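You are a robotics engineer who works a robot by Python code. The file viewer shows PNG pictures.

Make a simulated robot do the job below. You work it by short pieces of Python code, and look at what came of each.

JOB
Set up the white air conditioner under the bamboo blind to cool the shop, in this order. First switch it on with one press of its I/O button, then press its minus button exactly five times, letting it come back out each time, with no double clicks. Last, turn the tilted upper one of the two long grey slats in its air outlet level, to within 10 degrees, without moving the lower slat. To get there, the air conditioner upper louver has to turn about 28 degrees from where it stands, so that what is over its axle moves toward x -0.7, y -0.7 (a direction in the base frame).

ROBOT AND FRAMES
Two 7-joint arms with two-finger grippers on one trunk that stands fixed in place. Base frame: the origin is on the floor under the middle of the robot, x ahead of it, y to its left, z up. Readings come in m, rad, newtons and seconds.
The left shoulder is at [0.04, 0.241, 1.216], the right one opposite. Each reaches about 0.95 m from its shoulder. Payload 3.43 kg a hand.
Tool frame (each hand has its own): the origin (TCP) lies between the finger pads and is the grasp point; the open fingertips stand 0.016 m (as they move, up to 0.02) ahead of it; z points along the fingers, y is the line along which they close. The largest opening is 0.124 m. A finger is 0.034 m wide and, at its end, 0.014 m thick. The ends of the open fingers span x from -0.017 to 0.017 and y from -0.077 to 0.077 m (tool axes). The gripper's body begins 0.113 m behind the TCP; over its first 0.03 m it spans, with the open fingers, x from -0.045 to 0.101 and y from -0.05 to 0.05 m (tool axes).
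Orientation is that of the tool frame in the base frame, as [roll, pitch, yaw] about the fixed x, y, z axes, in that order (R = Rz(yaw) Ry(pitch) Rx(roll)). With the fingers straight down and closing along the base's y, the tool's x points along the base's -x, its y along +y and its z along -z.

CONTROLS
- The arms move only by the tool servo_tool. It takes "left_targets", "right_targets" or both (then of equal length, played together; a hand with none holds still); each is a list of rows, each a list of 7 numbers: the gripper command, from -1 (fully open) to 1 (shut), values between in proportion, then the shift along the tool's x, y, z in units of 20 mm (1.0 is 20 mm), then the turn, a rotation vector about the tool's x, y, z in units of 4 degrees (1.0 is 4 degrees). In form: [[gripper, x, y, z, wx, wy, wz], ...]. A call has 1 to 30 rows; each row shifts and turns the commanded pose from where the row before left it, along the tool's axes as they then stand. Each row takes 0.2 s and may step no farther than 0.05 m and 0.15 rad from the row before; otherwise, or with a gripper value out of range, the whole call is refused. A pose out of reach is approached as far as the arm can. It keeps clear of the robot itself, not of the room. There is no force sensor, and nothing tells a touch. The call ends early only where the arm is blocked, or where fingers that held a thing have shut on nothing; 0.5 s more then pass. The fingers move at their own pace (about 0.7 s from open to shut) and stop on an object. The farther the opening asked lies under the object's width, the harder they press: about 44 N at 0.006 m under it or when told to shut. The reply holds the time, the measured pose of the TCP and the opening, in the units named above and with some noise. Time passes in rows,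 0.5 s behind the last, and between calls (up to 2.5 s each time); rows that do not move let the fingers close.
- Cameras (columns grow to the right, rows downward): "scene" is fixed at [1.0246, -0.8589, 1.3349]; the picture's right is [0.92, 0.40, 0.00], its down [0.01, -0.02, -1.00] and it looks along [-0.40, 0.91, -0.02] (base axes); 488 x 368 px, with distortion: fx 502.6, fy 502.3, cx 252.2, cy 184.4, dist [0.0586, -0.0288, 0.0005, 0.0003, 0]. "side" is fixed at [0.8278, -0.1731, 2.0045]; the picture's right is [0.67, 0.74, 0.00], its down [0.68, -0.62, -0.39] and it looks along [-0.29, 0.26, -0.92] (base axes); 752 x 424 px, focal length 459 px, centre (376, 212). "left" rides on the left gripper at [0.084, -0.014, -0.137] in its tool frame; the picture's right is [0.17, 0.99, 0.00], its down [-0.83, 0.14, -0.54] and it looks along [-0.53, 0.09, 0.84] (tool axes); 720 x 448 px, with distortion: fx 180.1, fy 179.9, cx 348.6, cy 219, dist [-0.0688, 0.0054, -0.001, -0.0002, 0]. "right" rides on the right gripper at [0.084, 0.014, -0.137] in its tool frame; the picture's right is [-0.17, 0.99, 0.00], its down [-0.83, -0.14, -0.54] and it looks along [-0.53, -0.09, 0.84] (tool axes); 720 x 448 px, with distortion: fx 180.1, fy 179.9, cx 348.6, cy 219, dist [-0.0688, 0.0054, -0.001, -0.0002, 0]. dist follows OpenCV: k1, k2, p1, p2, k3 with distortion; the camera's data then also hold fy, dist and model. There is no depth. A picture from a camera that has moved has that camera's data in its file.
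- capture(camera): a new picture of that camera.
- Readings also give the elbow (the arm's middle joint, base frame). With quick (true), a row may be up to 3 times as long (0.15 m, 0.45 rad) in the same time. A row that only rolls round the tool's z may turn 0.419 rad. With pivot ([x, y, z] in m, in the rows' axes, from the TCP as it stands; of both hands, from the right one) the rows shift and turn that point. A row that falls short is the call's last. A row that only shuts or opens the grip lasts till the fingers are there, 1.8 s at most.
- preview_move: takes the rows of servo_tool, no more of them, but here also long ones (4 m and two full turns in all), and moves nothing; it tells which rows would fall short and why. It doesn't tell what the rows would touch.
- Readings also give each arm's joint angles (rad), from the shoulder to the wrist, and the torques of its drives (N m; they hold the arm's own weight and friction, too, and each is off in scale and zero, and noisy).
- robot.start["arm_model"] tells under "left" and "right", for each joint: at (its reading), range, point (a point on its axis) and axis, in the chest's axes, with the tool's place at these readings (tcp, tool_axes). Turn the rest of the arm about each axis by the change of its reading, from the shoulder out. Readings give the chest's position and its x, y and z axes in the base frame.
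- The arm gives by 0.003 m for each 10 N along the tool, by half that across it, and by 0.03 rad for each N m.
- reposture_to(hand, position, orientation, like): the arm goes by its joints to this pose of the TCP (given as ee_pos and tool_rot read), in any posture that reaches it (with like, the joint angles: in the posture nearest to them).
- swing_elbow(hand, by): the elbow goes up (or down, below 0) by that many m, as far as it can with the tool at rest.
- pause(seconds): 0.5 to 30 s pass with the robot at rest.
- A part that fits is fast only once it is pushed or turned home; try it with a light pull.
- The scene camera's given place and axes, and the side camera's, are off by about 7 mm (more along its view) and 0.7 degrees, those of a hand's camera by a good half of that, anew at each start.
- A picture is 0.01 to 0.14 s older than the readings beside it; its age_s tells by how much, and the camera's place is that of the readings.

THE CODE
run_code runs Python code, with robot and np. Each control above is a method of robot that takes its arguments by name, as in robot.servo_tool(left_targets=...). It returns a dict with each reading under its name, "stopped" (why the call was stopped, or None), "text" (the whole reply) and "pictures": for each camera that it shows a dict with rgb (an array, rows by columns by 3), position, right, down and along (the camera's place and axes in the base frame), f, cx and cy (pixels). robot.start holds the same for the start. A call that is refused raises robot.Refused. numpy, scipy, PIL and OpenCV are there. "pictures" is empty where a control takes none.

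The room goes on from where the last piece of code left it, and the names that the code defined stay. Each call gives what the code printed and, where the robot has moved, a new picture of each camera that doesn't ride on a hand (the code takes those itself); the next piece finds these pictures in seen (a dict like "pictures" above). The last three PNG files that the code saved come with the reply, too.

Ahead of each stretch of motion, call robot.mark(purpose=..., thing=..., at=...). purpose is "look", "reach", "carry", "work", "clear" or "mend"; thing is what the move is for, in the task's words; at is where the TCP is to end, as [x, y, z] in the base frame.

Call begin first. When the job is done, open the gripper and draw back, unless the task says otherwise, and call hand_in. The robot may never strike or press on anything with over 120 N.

Request:
begin()

```text
The code runs in /workdir/runs/start0.
time_s: 0.0
left_ee_pos: [0.0623, 0.2544, 0.2882]
left_tool_rot: [3.102, 0.118, 2.815]
left_opening: 0.1238
left_joint angles: [-0.3, 0.08, -0.201, 0.62, 0.0, -0.22, 0.0]
left_joint torques: [-2.22, 1.39, -0.26, 1.79, -0.01, 0.05, -0.03]
left_elbow: [-0.0382, 0.2631, 0.8587]
right_ee_pos: [0.3284, -0.0934, 1.3691]
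right_tool_rot: [3.14, 0.0, -3.049]
right_opening: 0.1242
right_joint angles: [2.574, 0.503, -1.649, 1.688, -1.499, 2.342, -2.813]
right_joint torques: [13.05, -0.76, 5.69, -5.97, 0.07, 0.13, -0.01]
right_elbow: [0.2251, -0.393, 1.499]
chest position: [0.0008, -0.0012, 1.2162]
chest axes: [[1.0, 0.0, 0.0], [0.0, 1.0, 0.0], [0.0, 0.0, 1.0]]
at 0 s; pictures: scene, side
```

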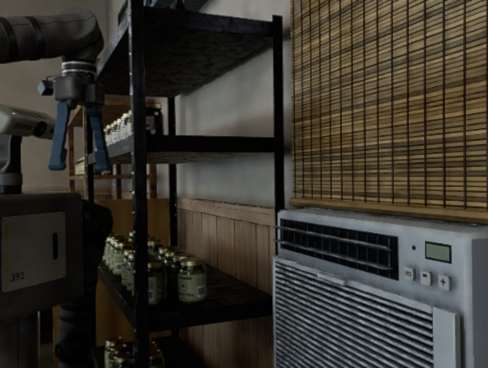

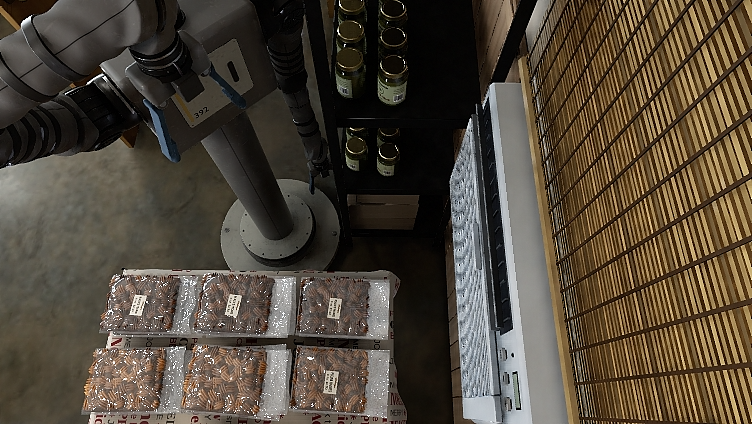

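```python
from PIL import Image
import cv2
S=robot.start
print(S.keys())
for k,v in S['pictures'].items():
    print(k,{a:b for a,b in v.items() if a!='rgb'})
print(S['arm_model'])
def crop(rgb,box,s,name):
    im=Image.fromarray(rgb).crop(box); im=im.resize((im.width*s,im.height*s),Image.BICUBIC); im.save(name)
crop(S['pictures']['scene']['rgb'],(260,190,488,368),5,'a.png')
crop(S['pictures']['side']['rgb'],(430,70,600,424),4,'b.png')
r=robot.capture('right'); print(r['text']); Image.fromarray(r['pictures']['right']['rgb']).save('c.png')
```

```text
dict_keys(['stopped', 'text', 'time_s', 'left_ee_pos', 'left_tool_rot', 'left_opening', 'left_joint angles', 'left_joint torques', 'left_elbow', 'right_ee_pos', 'right_tool_rot', 'right_opening', 'right_joint angles', 'right_joint torques', 'right_elbow', 'chest position', 'chest axes', 'pictures', 'arm_model'])
scene {'position': array([ 1.0246, -0.8589,  1.3349]), 'right': array([0.9151, 0.4032, 0.    ]), 'down': array([ 0.0091, -0.0206, -0.9997]), 'along': array([-0.4031,  0.9149, -0.0225]), 'f': 502.6, 'cx': 252.2, 'cy': 184.4, 'fy': 502.3, 'dist': array([ 0.0586, -0.0288,  0.0005,  0.0003,  0.    ]), 'model': 'radial', 'age_s': 0.1}
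right {'position': array([ 0.2432, -0.0882,  1.5049]), 'right': array([0.0736, 0.9973, 0.0011]), 'down': array([ 0.8399, -0.0625,  0.5391]), 'along': array([ 0.5378, -0.0387, -0.8423]), 'f': 180.1, 'cx': 348.6, 'cy': 219.0, 'fy': 179.9, 'dist': array([-0.0688,  0.0054, -0.001 , -0.0002,  0.    ]), 'model': 'radial', 'age_s': 0.085}
left {'position': array([-0.0379,  0.2682,  0.4134]), 'right': array([0.1566, 0.9875, 0.0203]), 'down': array([ 0.7587, -0.1334,  0.6376]), 'along': array([ 0.6323, -0.0844, -0.7701]), 'f': 180.1, 'cx': 348.6, 'cy': 219.0, 'fy': 179.9, 'dist': array([-0.0688,  0.0054, -0.001 , -0.0002,  0.    ]), 'model': 'radial', 'age_s': 0.088}
side {'position': array([ 0.8278, -0.1731,  2.0045]), 'right': array([0.6706, 0.7418, 0.    ]), 'down': array([ 0.6837, -0.6181, -0.3878]), 'along': array([-0.2877,  0.2601, -0.9217]), 'f': 459.2, 'cx': 376.0, 'cy': 212.0, 'age_s': 0.107}
{'left': {'at': [-0.30002, 0.07994, -0.20001, 0.61994, 0.0, -0.22009, 0.0], 'range': [[-1.15192, 2.96706], [-0.40143, 2.56563], [-2.56563, 2.56563], [0.03491, 2.51327], [-2.86234, 2.86234], [-2.86234, 2.86234], [-3.00197, 3.00197]], 'point': [[0.04, 0.1683, 0.0], [0.04, 0.2412, 0.0], [0.0076, 0.25, -0.1046], [-0.0388, 0.2643, -0.3583], [-0.0357, 0.2654, -0.4692], [0.0325, 0.2541, -0.6846], [0.0393, 0.2541, -0.7392]], 'axis': [[0.0, -1.0, 0.0], [0.9553, 0.0, -0.2955], [0.2946, -0.0798, 0.9523], [-0.2129, -0.9769, -0.016], [-0.3016, 0.0501, 0.9521], [-0.3352, -0.8209, 0.4624], [-0.1227, -0.0002, 0.9924]], 'slides': [False, False, False, False, False, False, False], 'tcp': [0.0626, 0.2541, -0.9278], 'tool_axes': [[-0.9407, 0.3187, -0.1162], [0.3163, 0.9479, 0.0393], [0.1227, 0.0002, -0.9924]]}, 'right': {'at': [2.57401, 0.50231, -1.64846, 1.68791, -1.49959, 2.34136, -2.81295], 'range':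 [[-1.15192, 2.96706], [-0.40143, 2.56563], [-2.56563, 2.56563], [0.03491, 2.51327], [-2.86234, 2.86234], [-2.86234, 2.86234], [-3.00197, 3.00197]], 'point': [[0.04, -0.1684, 0.0], [0.04, -0.2413, 0.0], [0.0918, -0.2941, 0.0812], [0.2227, -0.3903, 0.282], [0.2669, -0.3036, 0.3355], [0.3271, -0.0945, 0.3975], [0.3271, -0.0944, 0.3425]], 'axis': [[0.0, -1.0, 0.0], [0.8432, 0.0, -0.5376], [0.4712, -0.4814, 0.7391], [-0.8205, 0.068, 0.5675], [0.2662, 0.9241, 0.2741], [-0.3543, 0.7912, -0.4986], [0.0001, 0.0021, -1.0]], 'slides': [False, False, False, False, False, False, False], 'tcp': [0.3271, -0.094, 0.1525], 'tool_axes': [[-0.9957, -0.0928, -0.0003], [-0.0928, 0.9957, 0.0021], [0.0001, 0.0021, -1.0]]}}
Traceback (most recent call last):
  File "code1", line 13, in <module>
    r=robot.capture('right'); print(r['text']); Image.fromarray(r['pictures']['right']['rgb']).save('c.png')
TypeError: Robot.__getattr__.<locals>.call() takes 0 positional arguments but 1 was given
at 0 s; pictures: a.png, b.png
```

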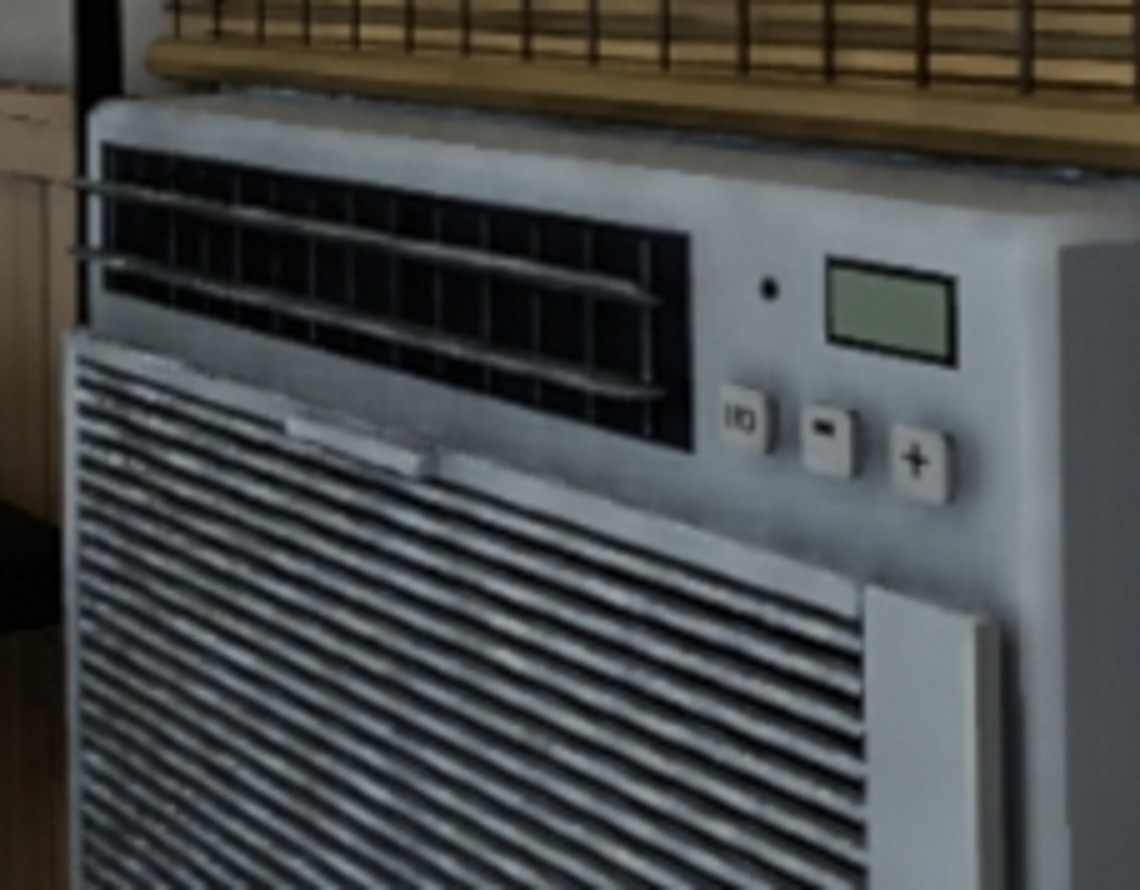

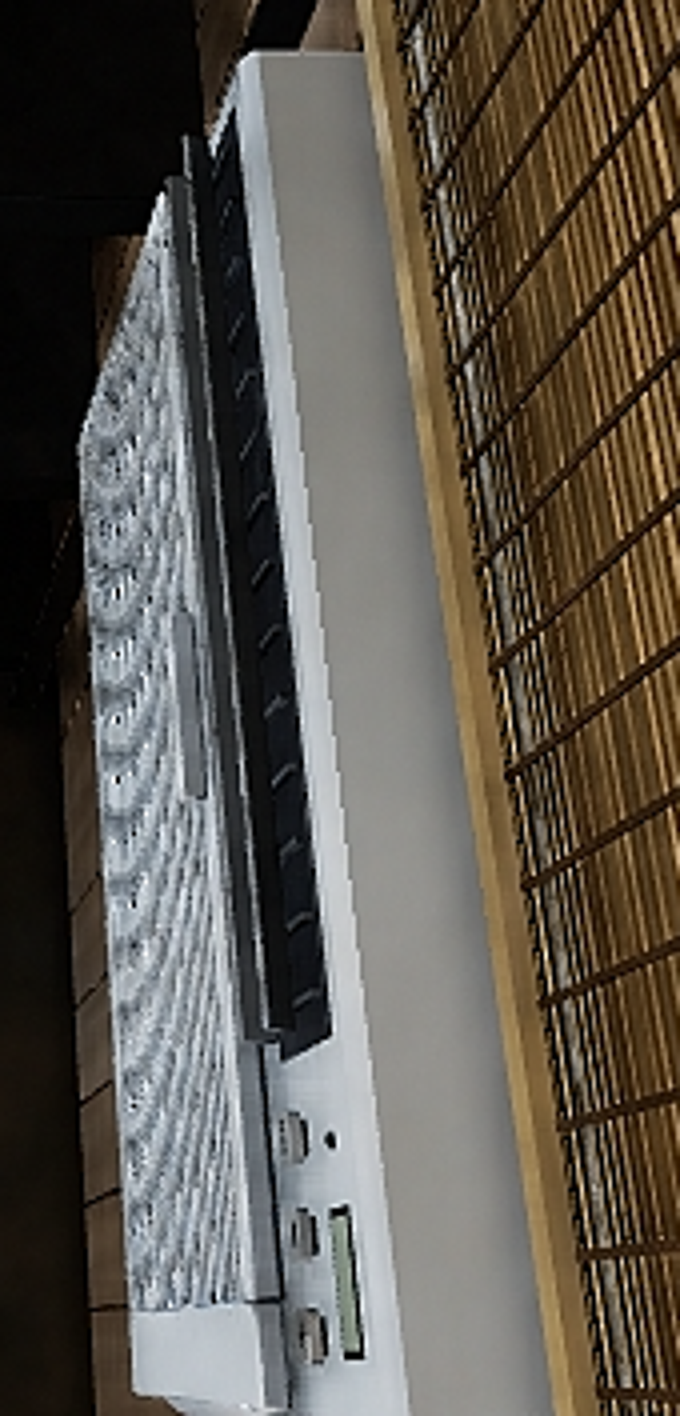

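```python
from scipy.spatial.transform import Rotation as Rot
np.set_printoptions(precision=4,suppress=True,linewidth=150)
def ray(c,u,v):
    if 'dist' in c:
        K=np.array([[c['f'],0,c['cx']],[0,c['fy'],c['cy']],[0,0,1.]])
        p=cv2.undistortPointsIter(np.array([[[u,v]]],float),K,np.array(c['dist']),None,None,(3,100,1e-10))[0,0]
    else: p=[(u-c['cx'])/c['f'],(v-c['cy'])/c['f']]
    d=np.array(c['along'])+p[0]*np.array(c['right'])+p[1]*np.array(c['down'])
    return np.array(c['position']),d/np.linalg.norm(d)
def proj(c,P):
    P=np.atleast_2d(P)-c['position']
    X=np.stack([P@c['right'],P@c['down'],P@c['along']],1)
    K=np.array([[c['f'],0,c['cx']],[0,c.get('fy',c['f']),c['cy']],[0,0,1.]])
    return cv2.projectPoints(X,np.zeros(3),np.zeros(3),K,np.array(c.get('dist',np.zeros(5)),float))[0][:,0]
def tri(rays):
    A=0;b=0
    for o,d in rays:
        M=np.eye(3)-np.outer(d,d);A=A+M;b=b+M@o
    P=np.linalg.solve(A,b)
    return P,[np.linalg.norm(np.cross(P-o,d)) for o,d in rays]
sc=S['pictures']['scene'];sd=S['pictures']['side']
def A(u,v): return ray(sc,260+(u+.5)/5-.5,190+(v+.5)/5-.5)
def B(u,v): return ray(sd,430+(u+.5)/4-.5,70+(v+.5)/4-.5)
pts={'io':((742,418),(288,1137)),'minus':((826,440),(300,1234)),'plus':((918,465),(309,1336)),'led':((769,289),(331,1140)),'disp':((891,311),(347,1283)),'outTR':((690,235),(331,1035)),'outBR':((693,452),(282,1062)),'outTL':((103,143),(236,107)),'upL':((72,183),(186,137)),'loL':((72,252),(172,178)),'topL':((95,108),(250,55))}
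for k,(a,b) in pts.items(): print(k,*tri([A(*a),B(*b)]))
Image.fromarray(S['pictures']['right']['rgb']).resize((1440,896),Image.BICUBIC).save('c.png')
```

```text
io [0.917  0.0476 1.1612] [np.float64(0.0025978229268384177), np.float64(0.0025978229268388397)]
minus [0.947  0.0212 1.1613] [np.float64(0.0021401466333635854), np.float64(0.0021401466333641527)]
plus [ 0.9768 -0.0066  1.1613] [np.float64(0.0020837571539172183), np.float64(0.0020837571539173)]
led [0.9255 0.0483 1.2063] [np.float64(0.0028500720666002136), np.float64(0.0028500720666000505)]
disp [0.9668 0.0109 1.2068] [np.float64(0.002939570798634019), np.float64(0.0029395707986342567)]
outTR [0.8956 0.0764 1.2202] [np.float64(0.0026964479080042575), np.float64(0.002696447908004083)]
outBR [0.896  0.0755 1.1421] [np.float64(0.0035962185059909414), np.float64(0.0035962185059908503)]
outTL [0.5478 0.401  1.2143] [np.float64(0.003375570248153876), np.float64(0.0033755702481538456)]
upL [0.5367 0.3816 1.1943] [np.float64(0.004158375027528943), np.float64(0.00415837502752904)]
loL [0.5369 0.3811 1.1577] [np.float64(0.00423047901114518), np.float64(0.004230479011145312)]
topL [0.5367 0.418  1.2316] [np.float64(0.0033904244389482093), np.float64(0.003390424438948438)]
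at 0 s; pictures: c.png
```

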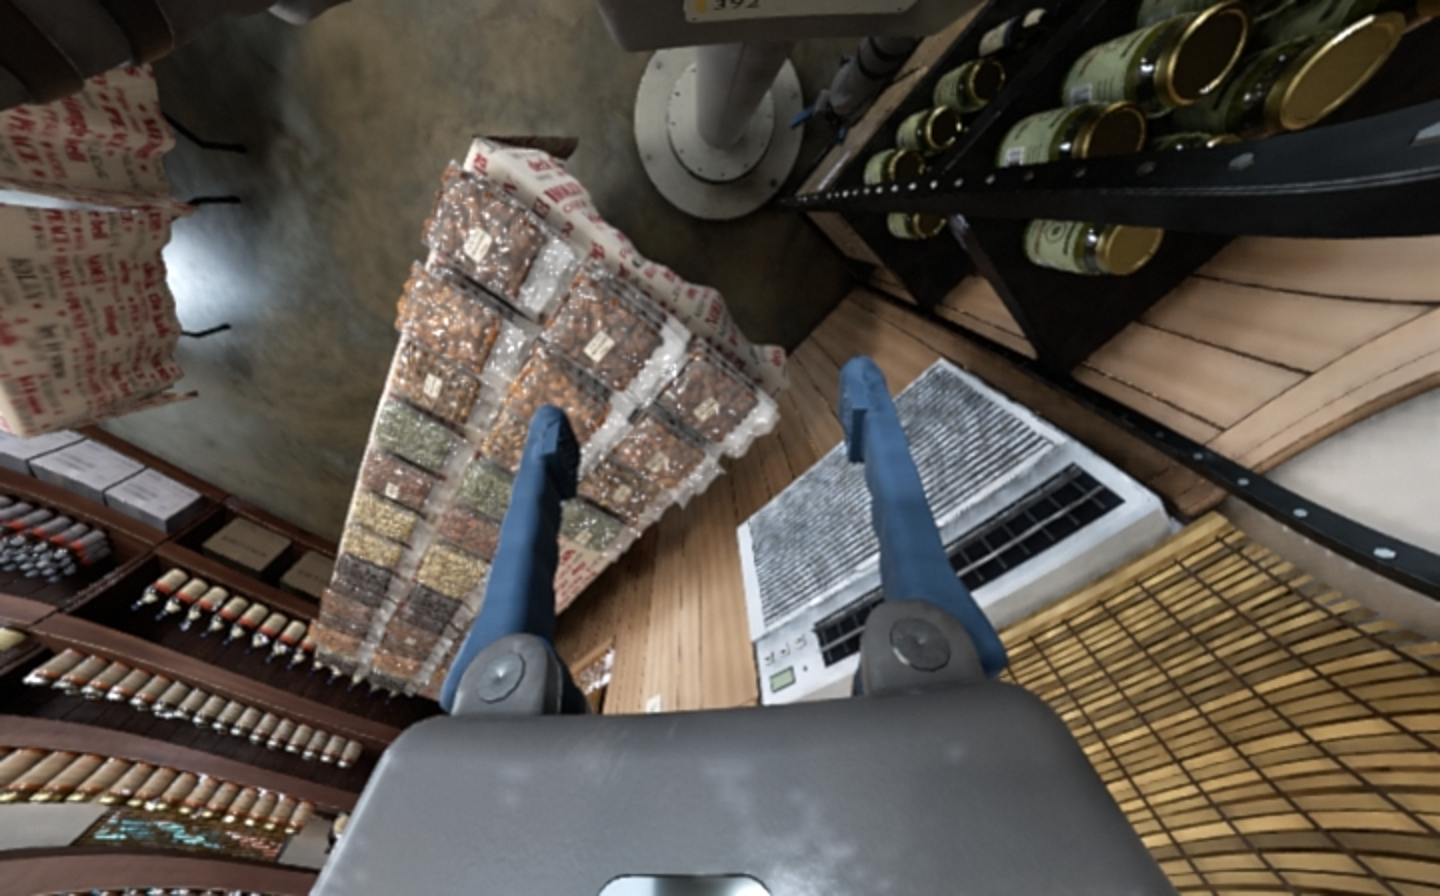

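```python
from scipy.optimize import least_squares
M=S['arm_model']['right']; CH=np.array(S['chest position'])
at=np.array(M['at']);PT=np.array(M['point']);AX=np.array(M['axis']);RG=np.array(M['range'])
R0=np.array(M['tool_axes']).T
def fk(q,full=False):
    R=np.eye(3);t=np.zeros(3);pts=[]
    for i in range(7):
        pts.append(R@PT[i]+t+CH)
        Ri=Rot.from_rotvec(AX[i]/np.linalg.norm(AX[i])*(q[i]-at[i])).as_matrix()
        t=t+R@(PT[i]-Ri@PT[i]);R=R@Ri
    p=R@np.array(M['tcp'])+t+CH
    return (p,R@R0,np.array(pts)) if full else (p,R@R0)
def ik(p,R,q0,w=1e-3):
    def f(q):
        a,b=fk(q);return np.r_[a-p,0.3*Rot.from_matrix(b@R.T).as_rotvec(),w*(q-q0)]
    s=least_squares(f,np.clip(q0,RG[:,0]+.021,RG[:,1]-.021),bounds=(RG[:,0]+.02,RG[:,1]-.02))
    return s.x,np.linalg.norm(s.fun[:6])
def ori(yaw,pitch,roll):
    # yaw of fingers, pitch (down +), roll 0 = camera below
    y,p=np.radians([yaw,pitch]); z=np.array([np.cos(y)*np.cos(p),np.sin(y)*np.cos(p),-np.sin(p)])
    yy=np.array([-np.sin(y),np.cos(y),0]); x=np.cross(yy,z)
    return np.stack([x,yy,z],1)@Rot.from_euler('z',roll,degrees=True).as_matrix()
q0=np.array(S['right_joint angles'])
print(fk(q0))
for e in [0.035,0.1,0.2,0.3,0.4,0.5,0.6,0.8]:
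    q=q0.copy();q[3]=e;P=fk(q,True)[2];print(e,np.linalg.norm(P[5]-P[1]))
mi=np.array([0.947,0.0212,1.1613]);n=np.array([0.682,0.731,0])
rng=np.random.default_rng(0)
for yaw in [20,25,30,35,40]:
  for roll in [0,90,-90,180]:
    R=ori(yaw,0,roll);p=mi+0.004*n-0.02*R[:,2]
    q,e=ik(p,R,q0);print(yaw,roll,q.round(2),round(e,4))
```

```text
(array([ 0.3278, -0.0955,  1.3686]), array([[-0.9958, -0.092 , -0.0012],
       [-0.092 ,  0.9958,  0.0023],
       [ 0.001 ,  0.0024, -1.    ]]))
0.035 0.7000280925079334
0.1 0.7012935390007791
0.2 0.70179712687724
0.3 0.7005505383006861
0.4 0.6975569102572671
0.5 0.6928237767035956
0.6 0.6863630511766383
0.8 0.6683282020415914
20 0 [ 1.27 -0.1  -0.61  0.55 -2.84  0.2  -2.98] 0.0072
20 90 [ 1.19 -0.28  0.03  0.61 -2.84  0.31 -2.15] 0.0003
20 -90 [ 1.53 -0.24 -2.01  0.05 -2.84 -0.07 -2.98] 0.0265
20 180 [ 1.36  0.   -1.13  0.62 -0.09 -0.24 -1.85] 0.0
25 0 [ 1.32 -0.01 -0.92  0.57 -2.48  0.13 -2.98] 0.0
25 90 [ 1.25 -0.09 -0.54  0.57 -2.34  0.23 -1.98] 0.0001
25 -90 [ 1.54 -0.2  -1.93  0.05 -2.84 -0.22 -2.98] 0.0262
25 180 [ 1.41  0.03 -1.3   0.57 -0.16 -0.09 -1.68] 0.0
30 0 [ 1.55  0.02 -1.84  0.47 -1.86 -0.19 -2.52] 0.0001
30 90 [ 1.57  0.02 -1.92  0.47 -1.75 -0.21 -0.98] 0.0002
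30 -90 [ 1.53 -0.17 -1.86  0.05 -2.84 -0.36 -2.98] 0.0239
30 180 [ 1.41  0.01 -1.23  0.46 -0.49  0.12 -1.51] 0.0
35 0 [ 1.55 -0.09 -2.2   0.2  -2.07 -0.44 -1.83] 0.0015
35 90 [ 1.55 -0.09 -2.25  0.2  -2.   -0.45 -0.28] 0.0016
35 -90 [ 1.53 -0.14 -1.79  0.05 -2.84 -0.49 -2.98] 0.0215
35 180 [ 1.44 -0.1  -0.92  0.18 -0.74  0.43 -1.73] 0.0015
40 0 [ 1.55 -0.07 -2.21  0.18 -2.12 -0.56 -1.71] 0.0117
40 90 [ 1.55 -0.07 -2.26  0.18 -2.07 -0.56 -0.15] 0.0117
40 -90 [ 1.52 -0.11 -1.73  0.05 -2.84 -0.61 -2.98] 0.0222
40 180 [ 1.45 -0.07 -0.97  0.18 -0.71  0.54 -1.75] 0.0117
at 0 s; pictures: none, as the robot has not moved
```

```python
def cap(cam,N=1):
    ims=[];
    for i in range(N):
        r=robot.capture(camera=cam);c=dict(r['pictures'][cam]);ims.append(c['rgb'].astype(float))
    c['avg']=np.mean(ims,0);c['rgb']=c['avg'].round().astype(np.uint8);c['r']={k:v for k,v in r.items() if k!='pictures'}
    return c
def zoom(c,box,s,name=None,gam=1.0,gain=1.0):
    a=c.get('avg',c['rgb']).astype(np.float32)[box[1]:box[3],box[0]:box[2]]
    a=cv2.resize(a,None,fx=s,fy=s,interpolation=cv2.INTER_CUBIC)
    a=(255*np.clip(gain*a/255,0,1)**gam).astype(np.uint8)
    if name: Image.fromarray(a).save(name)
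    return a
sc0=cap('scene',8);sd0=cap('side',8);h0=cap('right',4)
print(sc0['r']['text'])
zoom(sc0,(360,228,460,298),12,'a.png',0.6)
zoom(sd0,(475,300,545,424),9,'b.png',0.6)
zoom(sc0,(30,40,130,190),7,'c.png',0.6)
```

```text
taken
at 0 s; pictures: a.png, b.png, c.png
```

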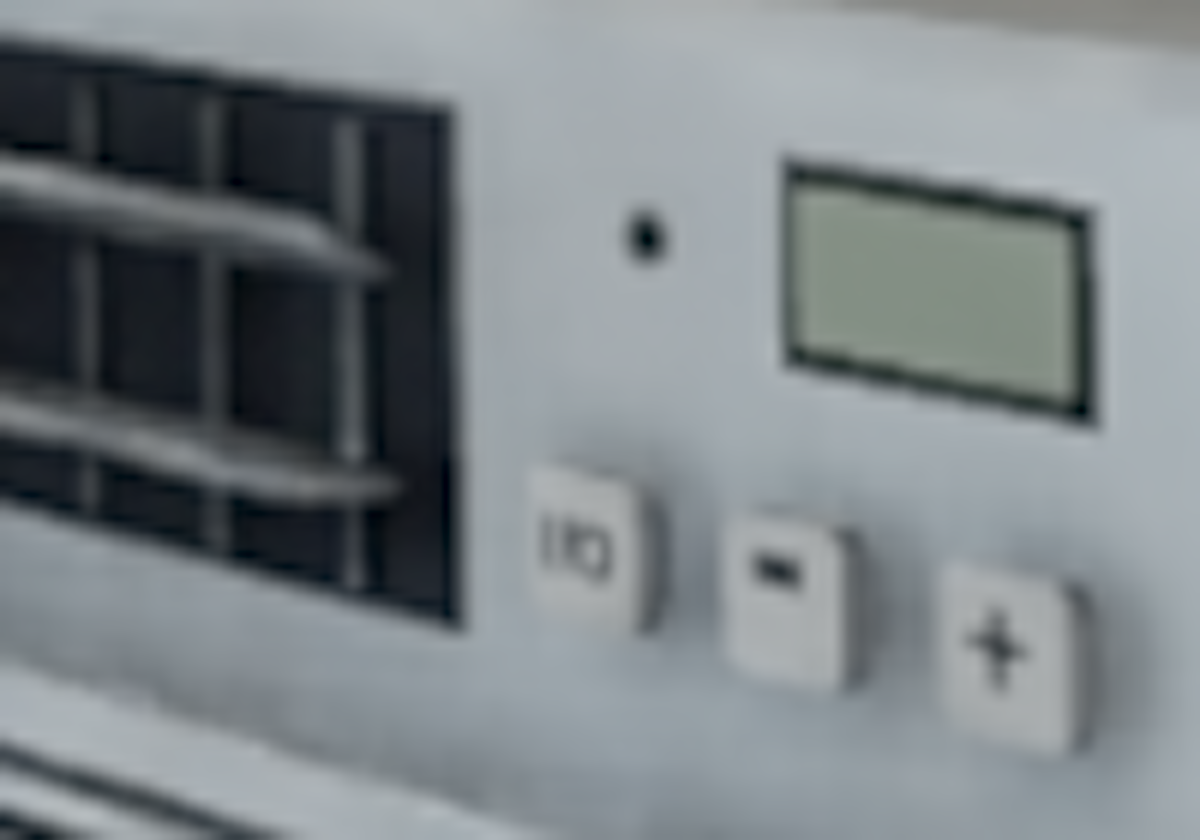

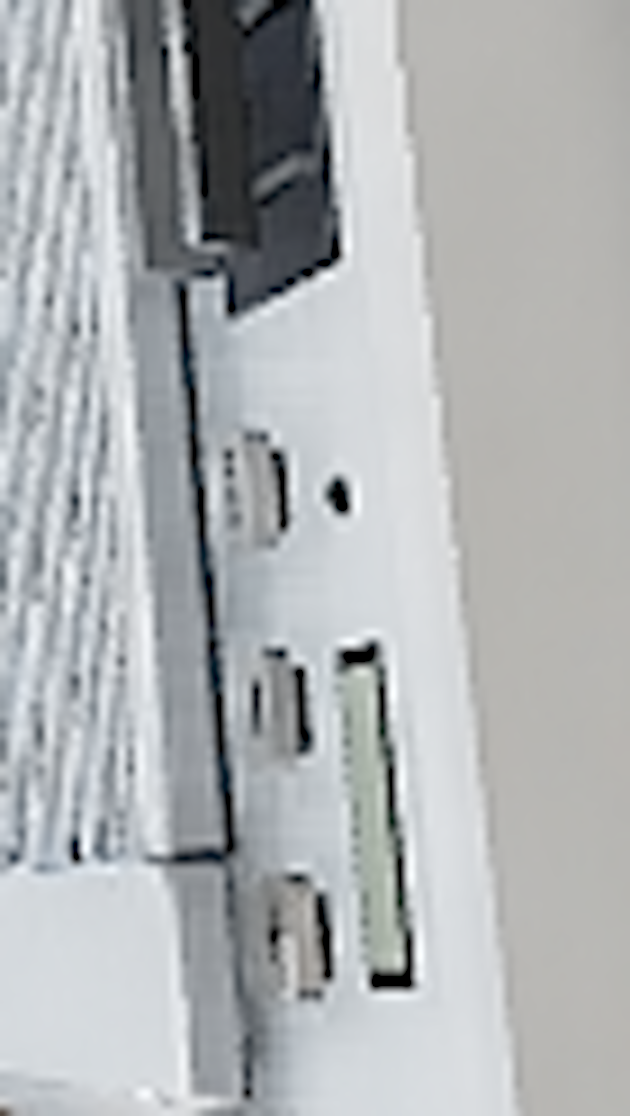

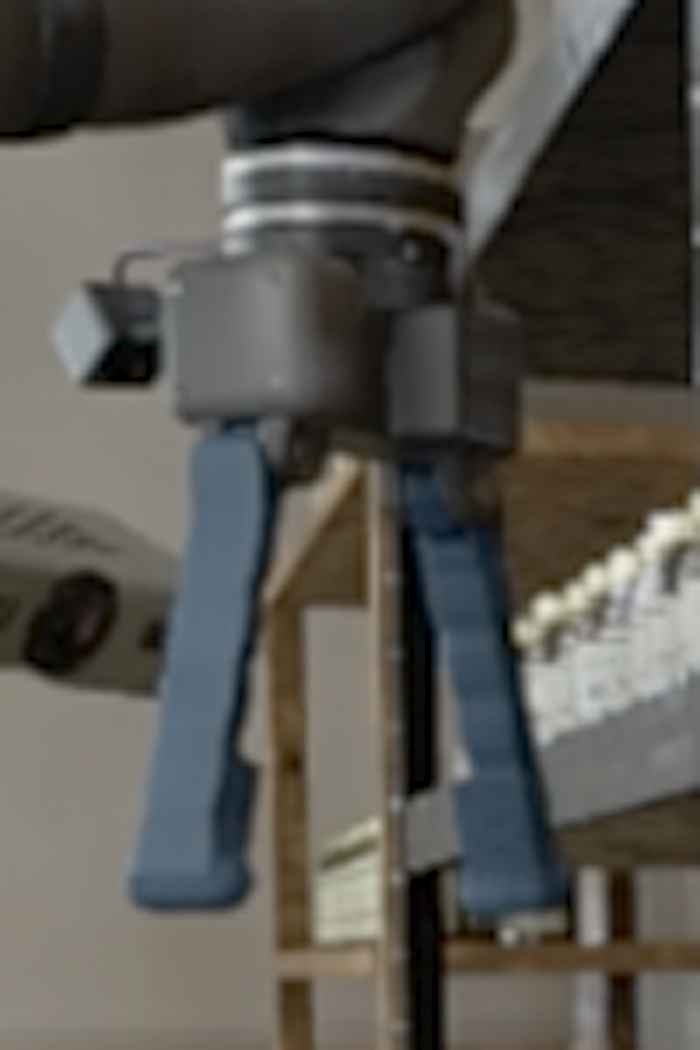

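```python
def pose(r): return np.array(r['right_ee_pos']),Rot.from_euler('xyz',r['right_tool_rot']).as_matrix()
def rows_from(p,R,wps,g):
    rows=[]
    for i,(p1,R1) in enumerate(wps):
        d=R.T@(p1-p)/0.02; w=np.degrees(Rot.from_matrix(R.T@R1).as_rotvec())/4
        rows.append([float(g[i] if hasattr(g,'__len__') else g),*map(float,d),*map(float,w)]);p,R=p1,R1
    return rows
def line(p,R,p1,R1,N,ease=True):
    rv=Rot.from_matrix(R.T@R1).as_rotvec();out=[]
    for i in range(1,N+1):
        s=i/N
        if ease: s=0.5*s+0.5*(3*s*s-2*s**3)
        out.append((p+(p1-p)*s,R@Rot.from_rotvec(rv*s).as_matrix()))
    return out
io=np.array([0.917,0.0476,1.1612]);u=np.array([0.731,-0.682,0])
p0,Rs=pose(S)
for roll in [0,180]:
    R=ori(29,0,roll)
    p1=io-0.07*n-0.02*R[:,2]-0.005*ori(29,0,0)[:,1]
    w=line(p0,Rs,p1,R,16 if roll==0 else 28)
    q=q0.copy()
    for a,b in w:
        q,e=ik(a,b,q);print(q.round(2),round(e,4),fk(q,True)[2][3].round(2))
    print(p1,robot.preview_move(right_targets=rows_from(p0,Rs,w,1))['text'])
```

```text
[ 2.55  0.5  -1.64  1.7  -1.53  2.27 -2.79] 0.0 [ 0.23 -0.39  1.49]
[ 2.51  0.52 -1.63  1.72 -1.56  2.19 -2.75] 0.0 [ 0.24 -0.4   1.49]
[ 2.47  0.53 -1.62  1.74 -1.61  2.08 -2.72] 0.0 [ 0.25 -0.4   1.48]
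[ 2.42  0.55 -1.61  1.78 -1.67  1.97 -2.67] 0.0 [ 0.26 -0.41  1.46]
[ 2.36  0.57 -1.61  1.81 -1.75  1.84 -2.62] 0.0 [ 0.27 -0.41  1.45]
[ 2.3   0.58 -1.61  1.84 -1.85  1.7  -2.57] 0.0 [ 0.28 -0.42  1.43]
[ 2.22  0.6  -1.62  1.87 -1.96  1.56 -2.51] 0.0 [ 0.3  -0.42  1.41]
[ 2.14  0.61 -1.63  1.88 -2.09  1.42 -2.45] 0.0 [ 0.31 -0.43  1.38]
[ 2.04  0.62 -1.64  1.87 -2.24  1.27 -2.38] 0.0 [ 0.32 -0.43  1.36]
[ 1.94  0.62 -1.65  1.83 -2.39  1.13 -2.31] 0.0 [ 0.34 -0.43  1.33]
[ 1.83  0.61 -1.63  1.77 -2.55  0.99 -2.24] 0.0 [ 0.35 -0.43  1.3 ]
[ 1.72  0.58 -1.6   1.69 -2.71  0.86 -2.17] 0.0 [ 0.36 -0.42  1.26]
[ 1.49  0.53 -1.38  1.58 -2.84  0.78 -2.28] 0.0002 [ 0.37 -0.4   1.2 ]
[ 1.17  0.38 -0.93  1.44 -2.84  0.73 -2.73] 0.0046 [ 0.37 -0.36  1.1 ]
[ 1.08  0.28 -0.79  1.33 -2.84  0.6  -2.87] 0.0 [ 0.37 -0.32  1.07]
[ 1.09  0.25 -0.8   1.21 -2.78  0.43 -2.89] 0.0 [ 0.37 -0.31  1.07]
[ 0.8542 -0.0176  1.1612] right hand would fall short: row 14, 15, 16 (row 14: joint 5 at its end (1 is at the shoulder); short by 0.021 m and 0.07 rad; another posture of the arm reaches the last pose)
[ 2.54  0.51 -1.64  1.67 -1.49  2.3  -2.76] 0.0 [ 0.23 -0.39  1.49]
[ 2.5   0.53 -1.63  1.67 -1.47  2.26 -2.7 ] 0.0 [ 0.24 -0.4   1.48]
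[ 2.46  0.55 -1.62  1.66 -1.46  2.21 -2.63] 0.0 [ 0.25 -0.41  1.47]
[ 2.41  0.57 -1.61  1.65 -1.44  2.15 -2.55] 0.0 [ 0.26 -0.41  1.46]
[ 2.37  0.59 -1.59  1.63 -1.42  2.08 -2.48] 0.0 [ 0.27 -0.42  1.45]
[ 2.31  0.61 -1.58  1.62 -1.4   2.01 -2.39] 0.0 [ 0.28 -0.43  1.43]
[ 2.26  0.64 -1.56  1.62 -1.38  1.93 -2.31] 0.0 [ 0.28 -0.43  1.42]
[ 2.2   0.66 -1.55  1.61 -1.36  1.84 -2.22] 0.0 [ 0.29 -0.44  1.4 ]
[ 2.14  0.68 -1.53  1.6  -1.33  1.75 -2.13] 0.0 [ 0.3  -0.45  1.38]
[ 2.09  0.7  -1.51  1.6  -1.31  1.64 -2.04] 0.0 [ 0.3  -0.46  1.36]
[ 2.02  0.72 -1.49  1.59 -1.29  1.54 -1.95] 0.0 [ 0.3  -0.46  1.35]
[ 1.96  0.74 -1.48  1.59 -1.27  1.42 -1.86] 0.0 [ 0.31 -0.47  1.33]
[ 1.9   0.75 -1.46  1.59 -1.25  1.3  -1.76] 0.0 [ 0.31 -0.47  1.31]
[ 1.84  0.76 -1.44  1.59 -1.24  1.18 -1.66] 0.0 [ 0.32 -0.47  1.3 ]
[ 1.78  0.77 -1.43  1.59 -1.23  1.05 -1.56] 0.0 [ 0.32 -0.47  1.28]
[ 1.73  0.76 -1.42  1.58 -1.22  0.92 -1.46] 0.0 [ 0.32 -0.47  1.27]
[ 1.68  0.76 -1.42  1.57 -1.22  0.79 -1.34] 0.0 [ 0.33 -0.47  1.25]
[ 1.64  0.74 -1.42  1.56 -1.23  0.66 -1.22] 0.0 [ 0.33 -0.47  1.24]
[ 1.61  0.72 -1.44  1.55 -1.25  0.52 -1.08] 0.0 [ 0.34 -0.46  1.23]
[ 1.6   0.7  -1.49  1.53 -1.28  0.38 -0.92] 0.0 [ 0.34 -0.45  1.23]
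[ 1.62  0.67 -1.58  1.5  -1.31  0.23 -0.72] 0.0 [ 0.35 -0.45  1.23]
[ 1.56  0.63 -1.52  1.47 -1.72  0.18 -0.28] 0.0 [ 0.35 -0.43  1.21]
[ 1.4   0.58 -1.31  1.43 -2.09  0.28 -0.05] 0.0 [ 0.36 -0.42  1.17]
[ 1.29  0.51 -1.16  1.39 -2.31  0.34  0.07] 0.0 [ 0.36 -0.4   1.14]
[ 1.21  0.44 -1.05  1.34 -2.47  0.38  0.15] 0.0 [ 0.37 -0.37  1.11]
[ 1.16  0.37 -0.95  1.3  -2.6   0.4   0.2 ] 0.0 [ 0.37 -0.35  1.09]
[ 1.12  0.31 -0.88  1.25 -2.7   0.42  0.25] 0.0 [ 0.37 -0.33  1.08]
[ 1.09  0.25 -0.82  1.21 -2.79  0.43  0.28] 0.0 [ 0.37 -0.31  1.07]
[ 0.8542 -0.0176  1.1612] every row is in reach
at 0 s; pictures: scene, side
```

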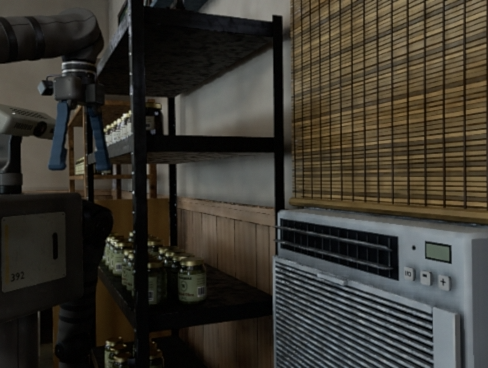

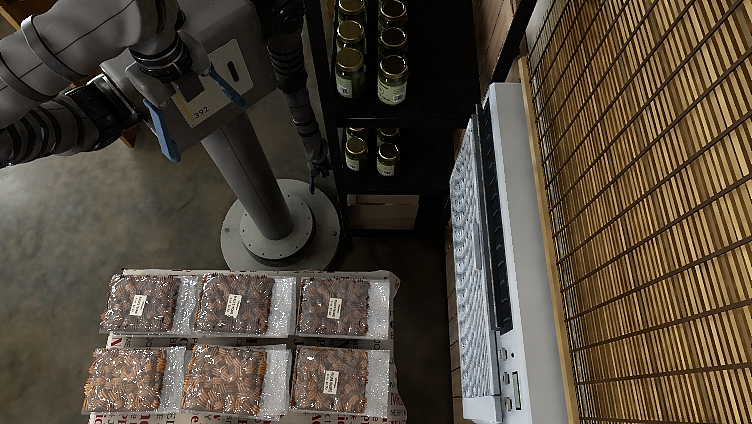

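```python
def ik3(p,R,q3,q0):
    idx=[0,1,3,4,5,6]
    def f(x):
        q=np.zeros(7);q[idx]=x;q[2]=q3
        a,b=fk(q);return np.r_[a-p,0.3*Rot.from_matrix(b@R.T).as_rotvec()]
    s=least_squares(f,np.array(q0)[idx],method='lm');q=np.zeros(7);q[idx]=(s.x+np.pi)%(2*np.pi)-np.pi;q[2]=q3
    return q,np.linalg.norm(s.fun)
R=ori(29,0,0)
keys={'stand':io-0.07*n-0.02*R[:,2]-0.005*R[:,1],'io':io+0.006*n-0.02*R[:,2]-0.005*R[:,1],'mi':mi+0.006*n-0.02*R[:,2]-0.005*R[:,1],'slat':io-0.11*u-0.01*n-0.02*R[:,2]+[0,0,0.05]}
for k,p in keys.items():
    print(k,p)
    for q3 in [-0.3,-0.7,-1.1,-1.5,-1.9,-2.3]:
        sols=[]
        for sg in (1,-1):
            for t in range(12):
                q,e=ik3(p,R,q3,[1.4,0.1,0,0.9,rng.uniform(-3,3),sg*0.5,rng.uniform(-3,3)])
                if e<1e-5 and q[5]*sg>0 and q[3]>0.2: sols.append(q.round(2));break
        print('  ',*sols)
```

```text
stand [ 0.8542 -0.0176  1.1612]
   [ 0.93 -0.02 -0.3   1.21 -2.71  0.64  2.69] [ 0.93 -0.02 -0.3   1.21  0.77 -0.64 -0.12]
   [ 1.04  0.2  -0.7   1.21 -2.74  0.47 -3.04] [ 1.04  0.2  -0.7   1.21  0.64 -0.47  0.33]
   [ 1.23  0.34 -1.1   1.21 -3.    0.36 -2.35] [ 1.23  0.34 -1.1   1.21  0.32 -0.36  0.97]
   [ 1.44  0.4  -1.5   1.21  2.86  0.35 -1.58] [ 1.44  0.4  -1.5   1.21 -0.11 -0.35  1.74]
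   [ 1.66  0.37 -1.9   1.21  2.54  0.44 -0.97] [ 1.66  0.37 -1.9   1.21 -0.38 -0.44  2.4 ]
   [ 1.86  0.26 -2.3   1.21  2.39  0.59 -0.53] [ 1.86  0.26 -2.3   1.21 -0.45 -0.59  2.91]
io [0.906  0.0379 1.1612]
   [ 1.13 -0.15 -0.3   0.75 -2.48  0.41  2.53] [ 1.13 -0.15 -0.3   0.76  0.86 -0.41 -0.41]
   [ 1.21 -0.01 -0.7   0.76 -2.45  0.27  2.98] [ 1.21 -0.01 -0.7   0.76  0.83 -0.27 -0.03]
   [ 1.32  0.08 -1.1   0.76 -2.76  0.16 -2.54] [ 1.32  0.08 -1.1   0.76  0.46 -0.16  0.69]
   [ 1.46  0.12 -1.5   0.76  2.69  0.16 -1.32] [ 1.46  0.12 -1.5   0.76 -0.37 -0.16  1.9 ]
   [ 1.6   0.1  -1.9   0.76  2.32  0.27 -0.61] [ 1.6   0.1  -1.9   0.76 -0.69 -0.27  2.67]
   [ 1.73  0.02 -2.3   0.76  2.28  0.4  -0.23] [ 1.73  0.02 -2.3   0.76 -0.66 -0.4   3.11]
mi [0.936  0.0115 1.1613]
   [ 1.29 -0.14 -0.3   0.43 -1.89  0.33  1.99] [ 1.29 -0.14 -0.3   0.43  1.42 -0.33 -0.98]
   [ 1.33 -0.07 -0.7   0.43 -1.48  0.23  2.03] [ 1.33 -0.07 -0.7   0.43  1.78 -0.23 -0.99]
   [ 1.4  -0.01 -1.1   0.43 -0.78  0.13  1.79] [ 1.4  -0.01 -1.1   0.43  2.43 -0.13 -1.29]
   [ 1.48  0.01 -1.5   0.43  0.45  0.12  0.95] [ 1.48  0.01 -1.5   0.43 -2.63 -0.12 -2.13]
   [ 1.56 -0.   -1.9   0.43  1.24  0.2   0.52] [ 1.56 -0.   -1.9   0.43 -1.8  -0.2  -2.52]
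   [ 1.63 -0.04 -2.3   0.43  1.64  0.31  0.46] [ 1.63 -0.04 -2.3   0.43 -1.35 -0.31 -2.52]
slat [0.8123 0.1056 1.2112]
   [ 0.94 -0.27 -0.3   1.26  3.14  0.76  2.88] [ 0.94 -0.27 -0.3   1.26  0.39 -0.76  0.14]
   [ 1.08 -0.02 -0.7   1.26  3.13  0.69 -2.86] [ 1.08 -0.02 -0.7   1.26  0.34 -0.69  0.64]
   [ 1.28  0.14 -1.1   1.26  3.07  0.65 -2.32] [ 1.28  0.14 -1.1   1.26  0.26 -0.65  1.15]
   [ 1.52  0.2  -1.5   1.26  2.98  0.63 -1.81] [ 1.52  0.2  -1.5   1.26  0.16 -0.63  1.65]
   [ 1.76  0.17 -1.9   1.26  2.89  0.65 -1.32] [ 1.76  0.17 -1.9   1.26  0.08 -0.65  2.16]
   [ 1.98  0.05 -2.3   1.26  2.81  0.69 -0.82] [ 1.98  0.05 -2.3   1.26  0.02 -0.69  2.68]
at 0 s; pictures: none, as the robot has not moved
```

```python
RB=ori(29,0,180); zt=RB[:,2]; lt=ori(29,0,0)[:,1]
d=np.array([np.cos(np.radians(38)),np.sin(np.radians(38)),0])
pS=io-0.02*zt-0.006*lt-0.13*d
qS,e=ik3(pS,RB,-2.05,[1.8,0.3,-2.1,1.4,-0.4,-0.5,-0.5]);print(pS,qS,e)
for s in np.linspace(0,1,11):
    p,R,P=fk(q0+(qS-q0)*s,True);print(p.round(3),R[:,2].round(2),R[:,0].round(2),'wall',round((io-p)@n,3),'elbow',P[3].round(2),'wrist',P[5].round(2))
q=qS
for k in ['stand','io','mi','slat']:
    pa,_=fk(q)
    for a,b in line(pa,RB,keys[k],RB,8): q,e=ik(a,b,q)
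    print(k,q.round(2),e)
print(Rot.from_matrix(RB).as_euler('xyz'))
```

```text
[ 0.8    -0.0474  1.1612] [ 1.7793  0.5086 -2.05    1.5076 -0.3003 -0.622  -0.6582] 3.3143850546841174e-16
[ 0.328 -0.095  1.369] [-0.  0. -1.] [-1.   -0.09  0.  ] wall 0.506 elbow [ 0.22 -0.39  1.5 ] wrist [ 0.33 -0.1   1.61]
[ 0.378 -0.063  1.342] [ 0.02  0.15 -0.99] [-1.    0.   -0.02] wall 0.449 elbow [ 0.25 -0.39  1.48] wrist [ 0.37 -0.1   1.58]
[ 0.424 -0.026  1.319] [ 0.04  0.32 -0.95] [-0.99  0.13  0.01] wall 0.39 elbow [ 0.27 -0.39  1.46] wrist [ 0.42 -0.11  1.55]
[0.468 0.01  1.3  ] [ 0.06  0.5  -0.87] [-0.96  0.27  0.09] wall 0.333 elbow [ 0.29 -0.39  1.44] wrist [ 0.45 -0.11  1.51]
[0.513 0.043 1.286] [ 0.11  0.65 -0.75] [-0.89  0.41  0.23] wall 0.279 elbow [ 0.3  -0.39  1.42] wrist [ 0.49 -0.12  1.47]
[0.562 0.065 1.275] [ 0.18  0.77 -0.61] [-0.76  0.5   0.41] wall 0.229 elbow [ 0.32 -0.39  1.4 ] wrist [ 0.52 -0.12  1.42]
[0.614 0.075 1.264] [ 0.29  0.84 -0.45] [-0.6   0.53  0.6 ] wall 0.187 elbow [ 0.34 -0.39  1.38] wrist [ 0.54 -0.13  1.38]
[0.668 0.068 1.249] [ 0.44  0.85 -0.3 ] [-0.41  0.49  0.77] wall 0.155 elbow [ 0.35 -0.39  1.35] wrist [ 0.56 -0.14  1.32]
[0.72  0.045 1.228] [ 0.59  0.79 -0.17] [-0.22  0.37  0.9 ] wall 0.136 elbow [ 0.36 -0.4   1.32] wrist [ 0.57 -0.15  1.27]
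[0.766 0.005 1.198] [ 0.75  0.66 -0.07] [-0.08  0.19  0.98] wall 0.134 elbow [ 0.36 -0.4   1.3 ] wrist [ 0.58 -0.16  1.22]
[ 0.8   -0.047  1.161] [0.87 0.48 0.  ] [0. 0. 1.] wall 0.149 elbow [ 0.37 -0.4   1.27] wrist [ 0.59 -0.17  1.16]
stand [ 1.71  0.35 -2.    1.21 -0.41 -0.48 -0.61] 4.519332801681489e-07
io [ 1.6   0.1  -1.87  0.76 -0.68 -0.26 -0.51] 2.706273936093102e-06
mi [ 1.57 -0.01 -1.98  0.43 -1.69 -0.22  0.6 ] 1.4418556683119037e-05
slat [ 1.99  0.03 -2.33  1.26  0.01 -0.69 -0.42] 7.487580097485784e-07
[-2.6354 -1.5708  0.    ]
at 0 s; pictures: none, as the robot has not moved
```

```python
import warnings; warnings.filterwarnings('ignore')
robot.mark(purpose='reach',thing='I/O button of the air conditioner',at=[float(x) for x in pS])
r=robot.reposture_to(hand='right',position=[float(x) for x in pS],orientation=[float(np.radians(-151)),float(-np.pi/2),0.0],like=[float(x) for x in qS])
print(r['text']);print(pose(r))
h1=cap('right',4);sc1=cap('scene',4);sd1=cap('side',4)
zoom(h1,(0,0,720,448),2,'a.png')
print({k:v for k,v in h1.items() if k not in('rgb','avg')})
```

```text
time_s: 4.2
left_ee_pos: [0.0623, 0.2545, 0.2882]
left_tool_rot: [3.102, 0.118, 2.815]
left_opening: 0.1238
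left_joint angles: [-0.3, 0.08, -0.201, 0.62, 0.0, -0.22, 0.0]
left_joint torques: [-2.14, 1.2, -0.25, 1.79, -0.01, 0.03, -0.03]
left_elbow: [-0.0382, 0.2631, 0.8587]
right_ee_pos: [0.7982, -0.0479, 1.1612]
right_tool_rot: [0.489, -1.569, -3.121]
right_opening: 0.1242
right_joint angles: [1.747, 0.525, -2.0, 1.506, -0.298, -0.6, -0.714]
right_joint torques: [25.09, 0.09, 10.1, -1.27, -0.4, -0.79, 0.01]
right_elbow: [0.3661, -0.3985, 1.2598]
chest position: [0.0008, -0.0012, 1.2162]
chest axes: [[1.0, 0.0, 0.0], [0.0, 1.0, 0.0], [0.0, 0.0, 1.0]]
(array([ 0.7982, -0.0479,  1.1612]), array([[-0.0018,  0.4878,  0.8729],
       [-0.    , -0.8729,  0.4878],
       [ 1.    ,  0.0008,  0.0016]]))
{'position': array([ 0.6857, -0.1271,  1.2437]), 'right': array([ 0.4798, -0.8619, -0.1638]), 'down': array([-0.536 , -0.1401, -0.8325]), 'along': array([ 0.6946,  0.4872, -0.5293]), 'f': 180.1, 'cx': 348.6, 'cy': 219.0, 'fy': 179.9, 'dist': array([-0.0688,  0.0054, -0.001 , -0.0002,  0.    ]), 'model': 'radial', 'age_s': 0.09, 'r': {'stopped': None, 'text': 'taken', 'taken': ''}}
at 4 s; pictures: scene, side, a.png
```

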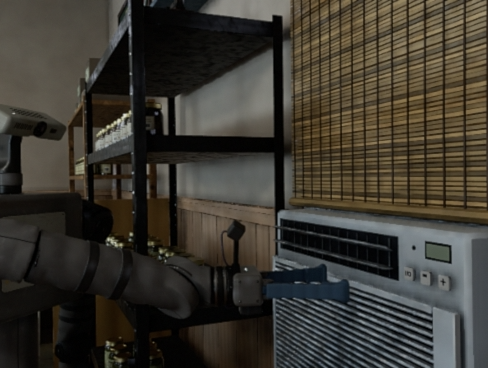

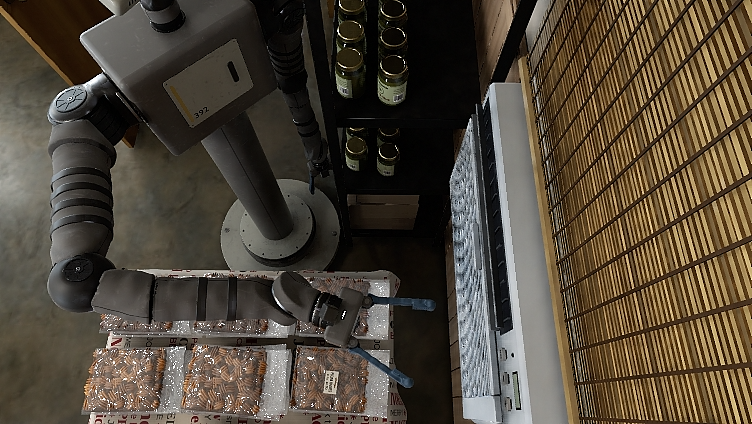

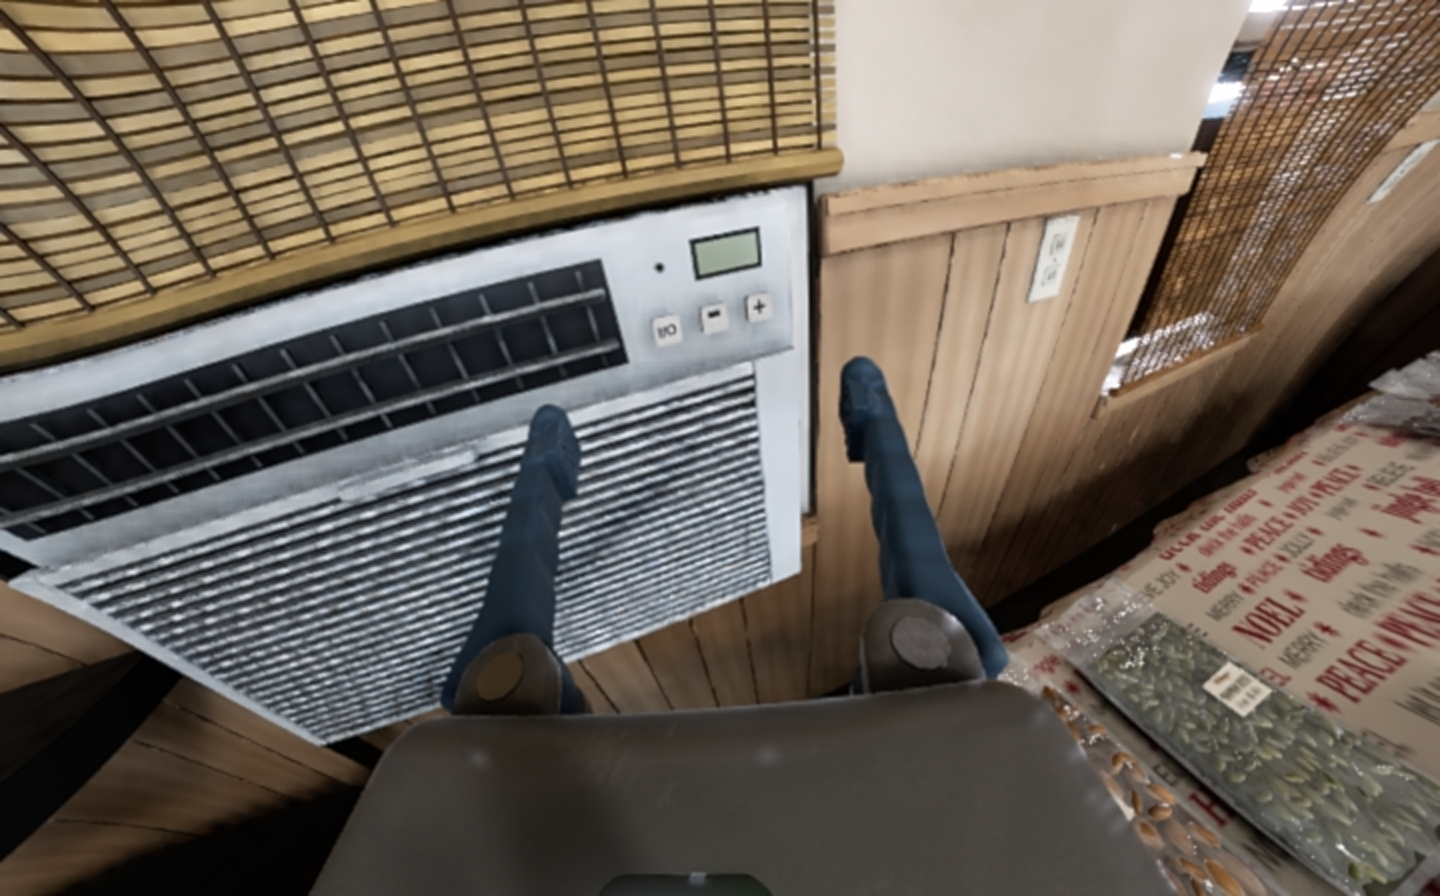

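```python
r1=r
for k,(a,b) in pts.items():
    P=tri([A(*a),B(*b)])[0];print(k,(proj(h1,P)+.5)*2-.5,(proj(h0,P)+.5)*2-.5)
def overlay(c,box,s,Ps,name,gam=0.7):
    a=zoom(c,box,s,None,gam).copy()
    for P in Ps:
        q=(proj(c,P)[0]-box[:2]+.5)*s-.5;cv2.drawMarker(a,tuple(int(round(x)) for x in q),(255,0,0),cv2.MARKER_CROSS,9,1)
    Image.fromarray(a).save(name)
p,R=pose(r1)
F=[p+R@[x,y,0.016] for x in(-.017,.017) for y in(-.077,-.062,.062,.077)]
overlay(h1,(250,100,450,230),7,F,'a.png',1)
overlay(sc1,(290,230,460,320),8,F,'b.png')
overlay(sd1,(370,280,530,420),8,F,'c.png')
```

```text
io [[665.3674 339.8157]] [[797.5965 639.4782]]
minus [[711.0451 327.5453]] [[782.2301 648.3592]]
plus [[755.496 316.348]] [[766.9434 656.64  ]]
led [[658.4693 279.1566]] [[802.9885 666.5634]]
disp [[725.3586 263.5934]] [[780.3673 678.3406]]
outTR [[600.4946 271.8817]] [[823.2063 665.7388]]
outBR [[629.1312 370.6869]] [[811.379  622.7648]]
outTL [[-150.692   475.4384]] [[1119.7368  494.6104]]
upL [[-163.841   520.4664]] [[1096.8179  478.4489]]
loL [[-39.3033 555.0225]] [[1072.6751  461.1333]]
topL [[-297.9017  459.8098]] [[1149.9648  495.7825]]
at 4 s; pictures: a.png, b.png, c.png
```

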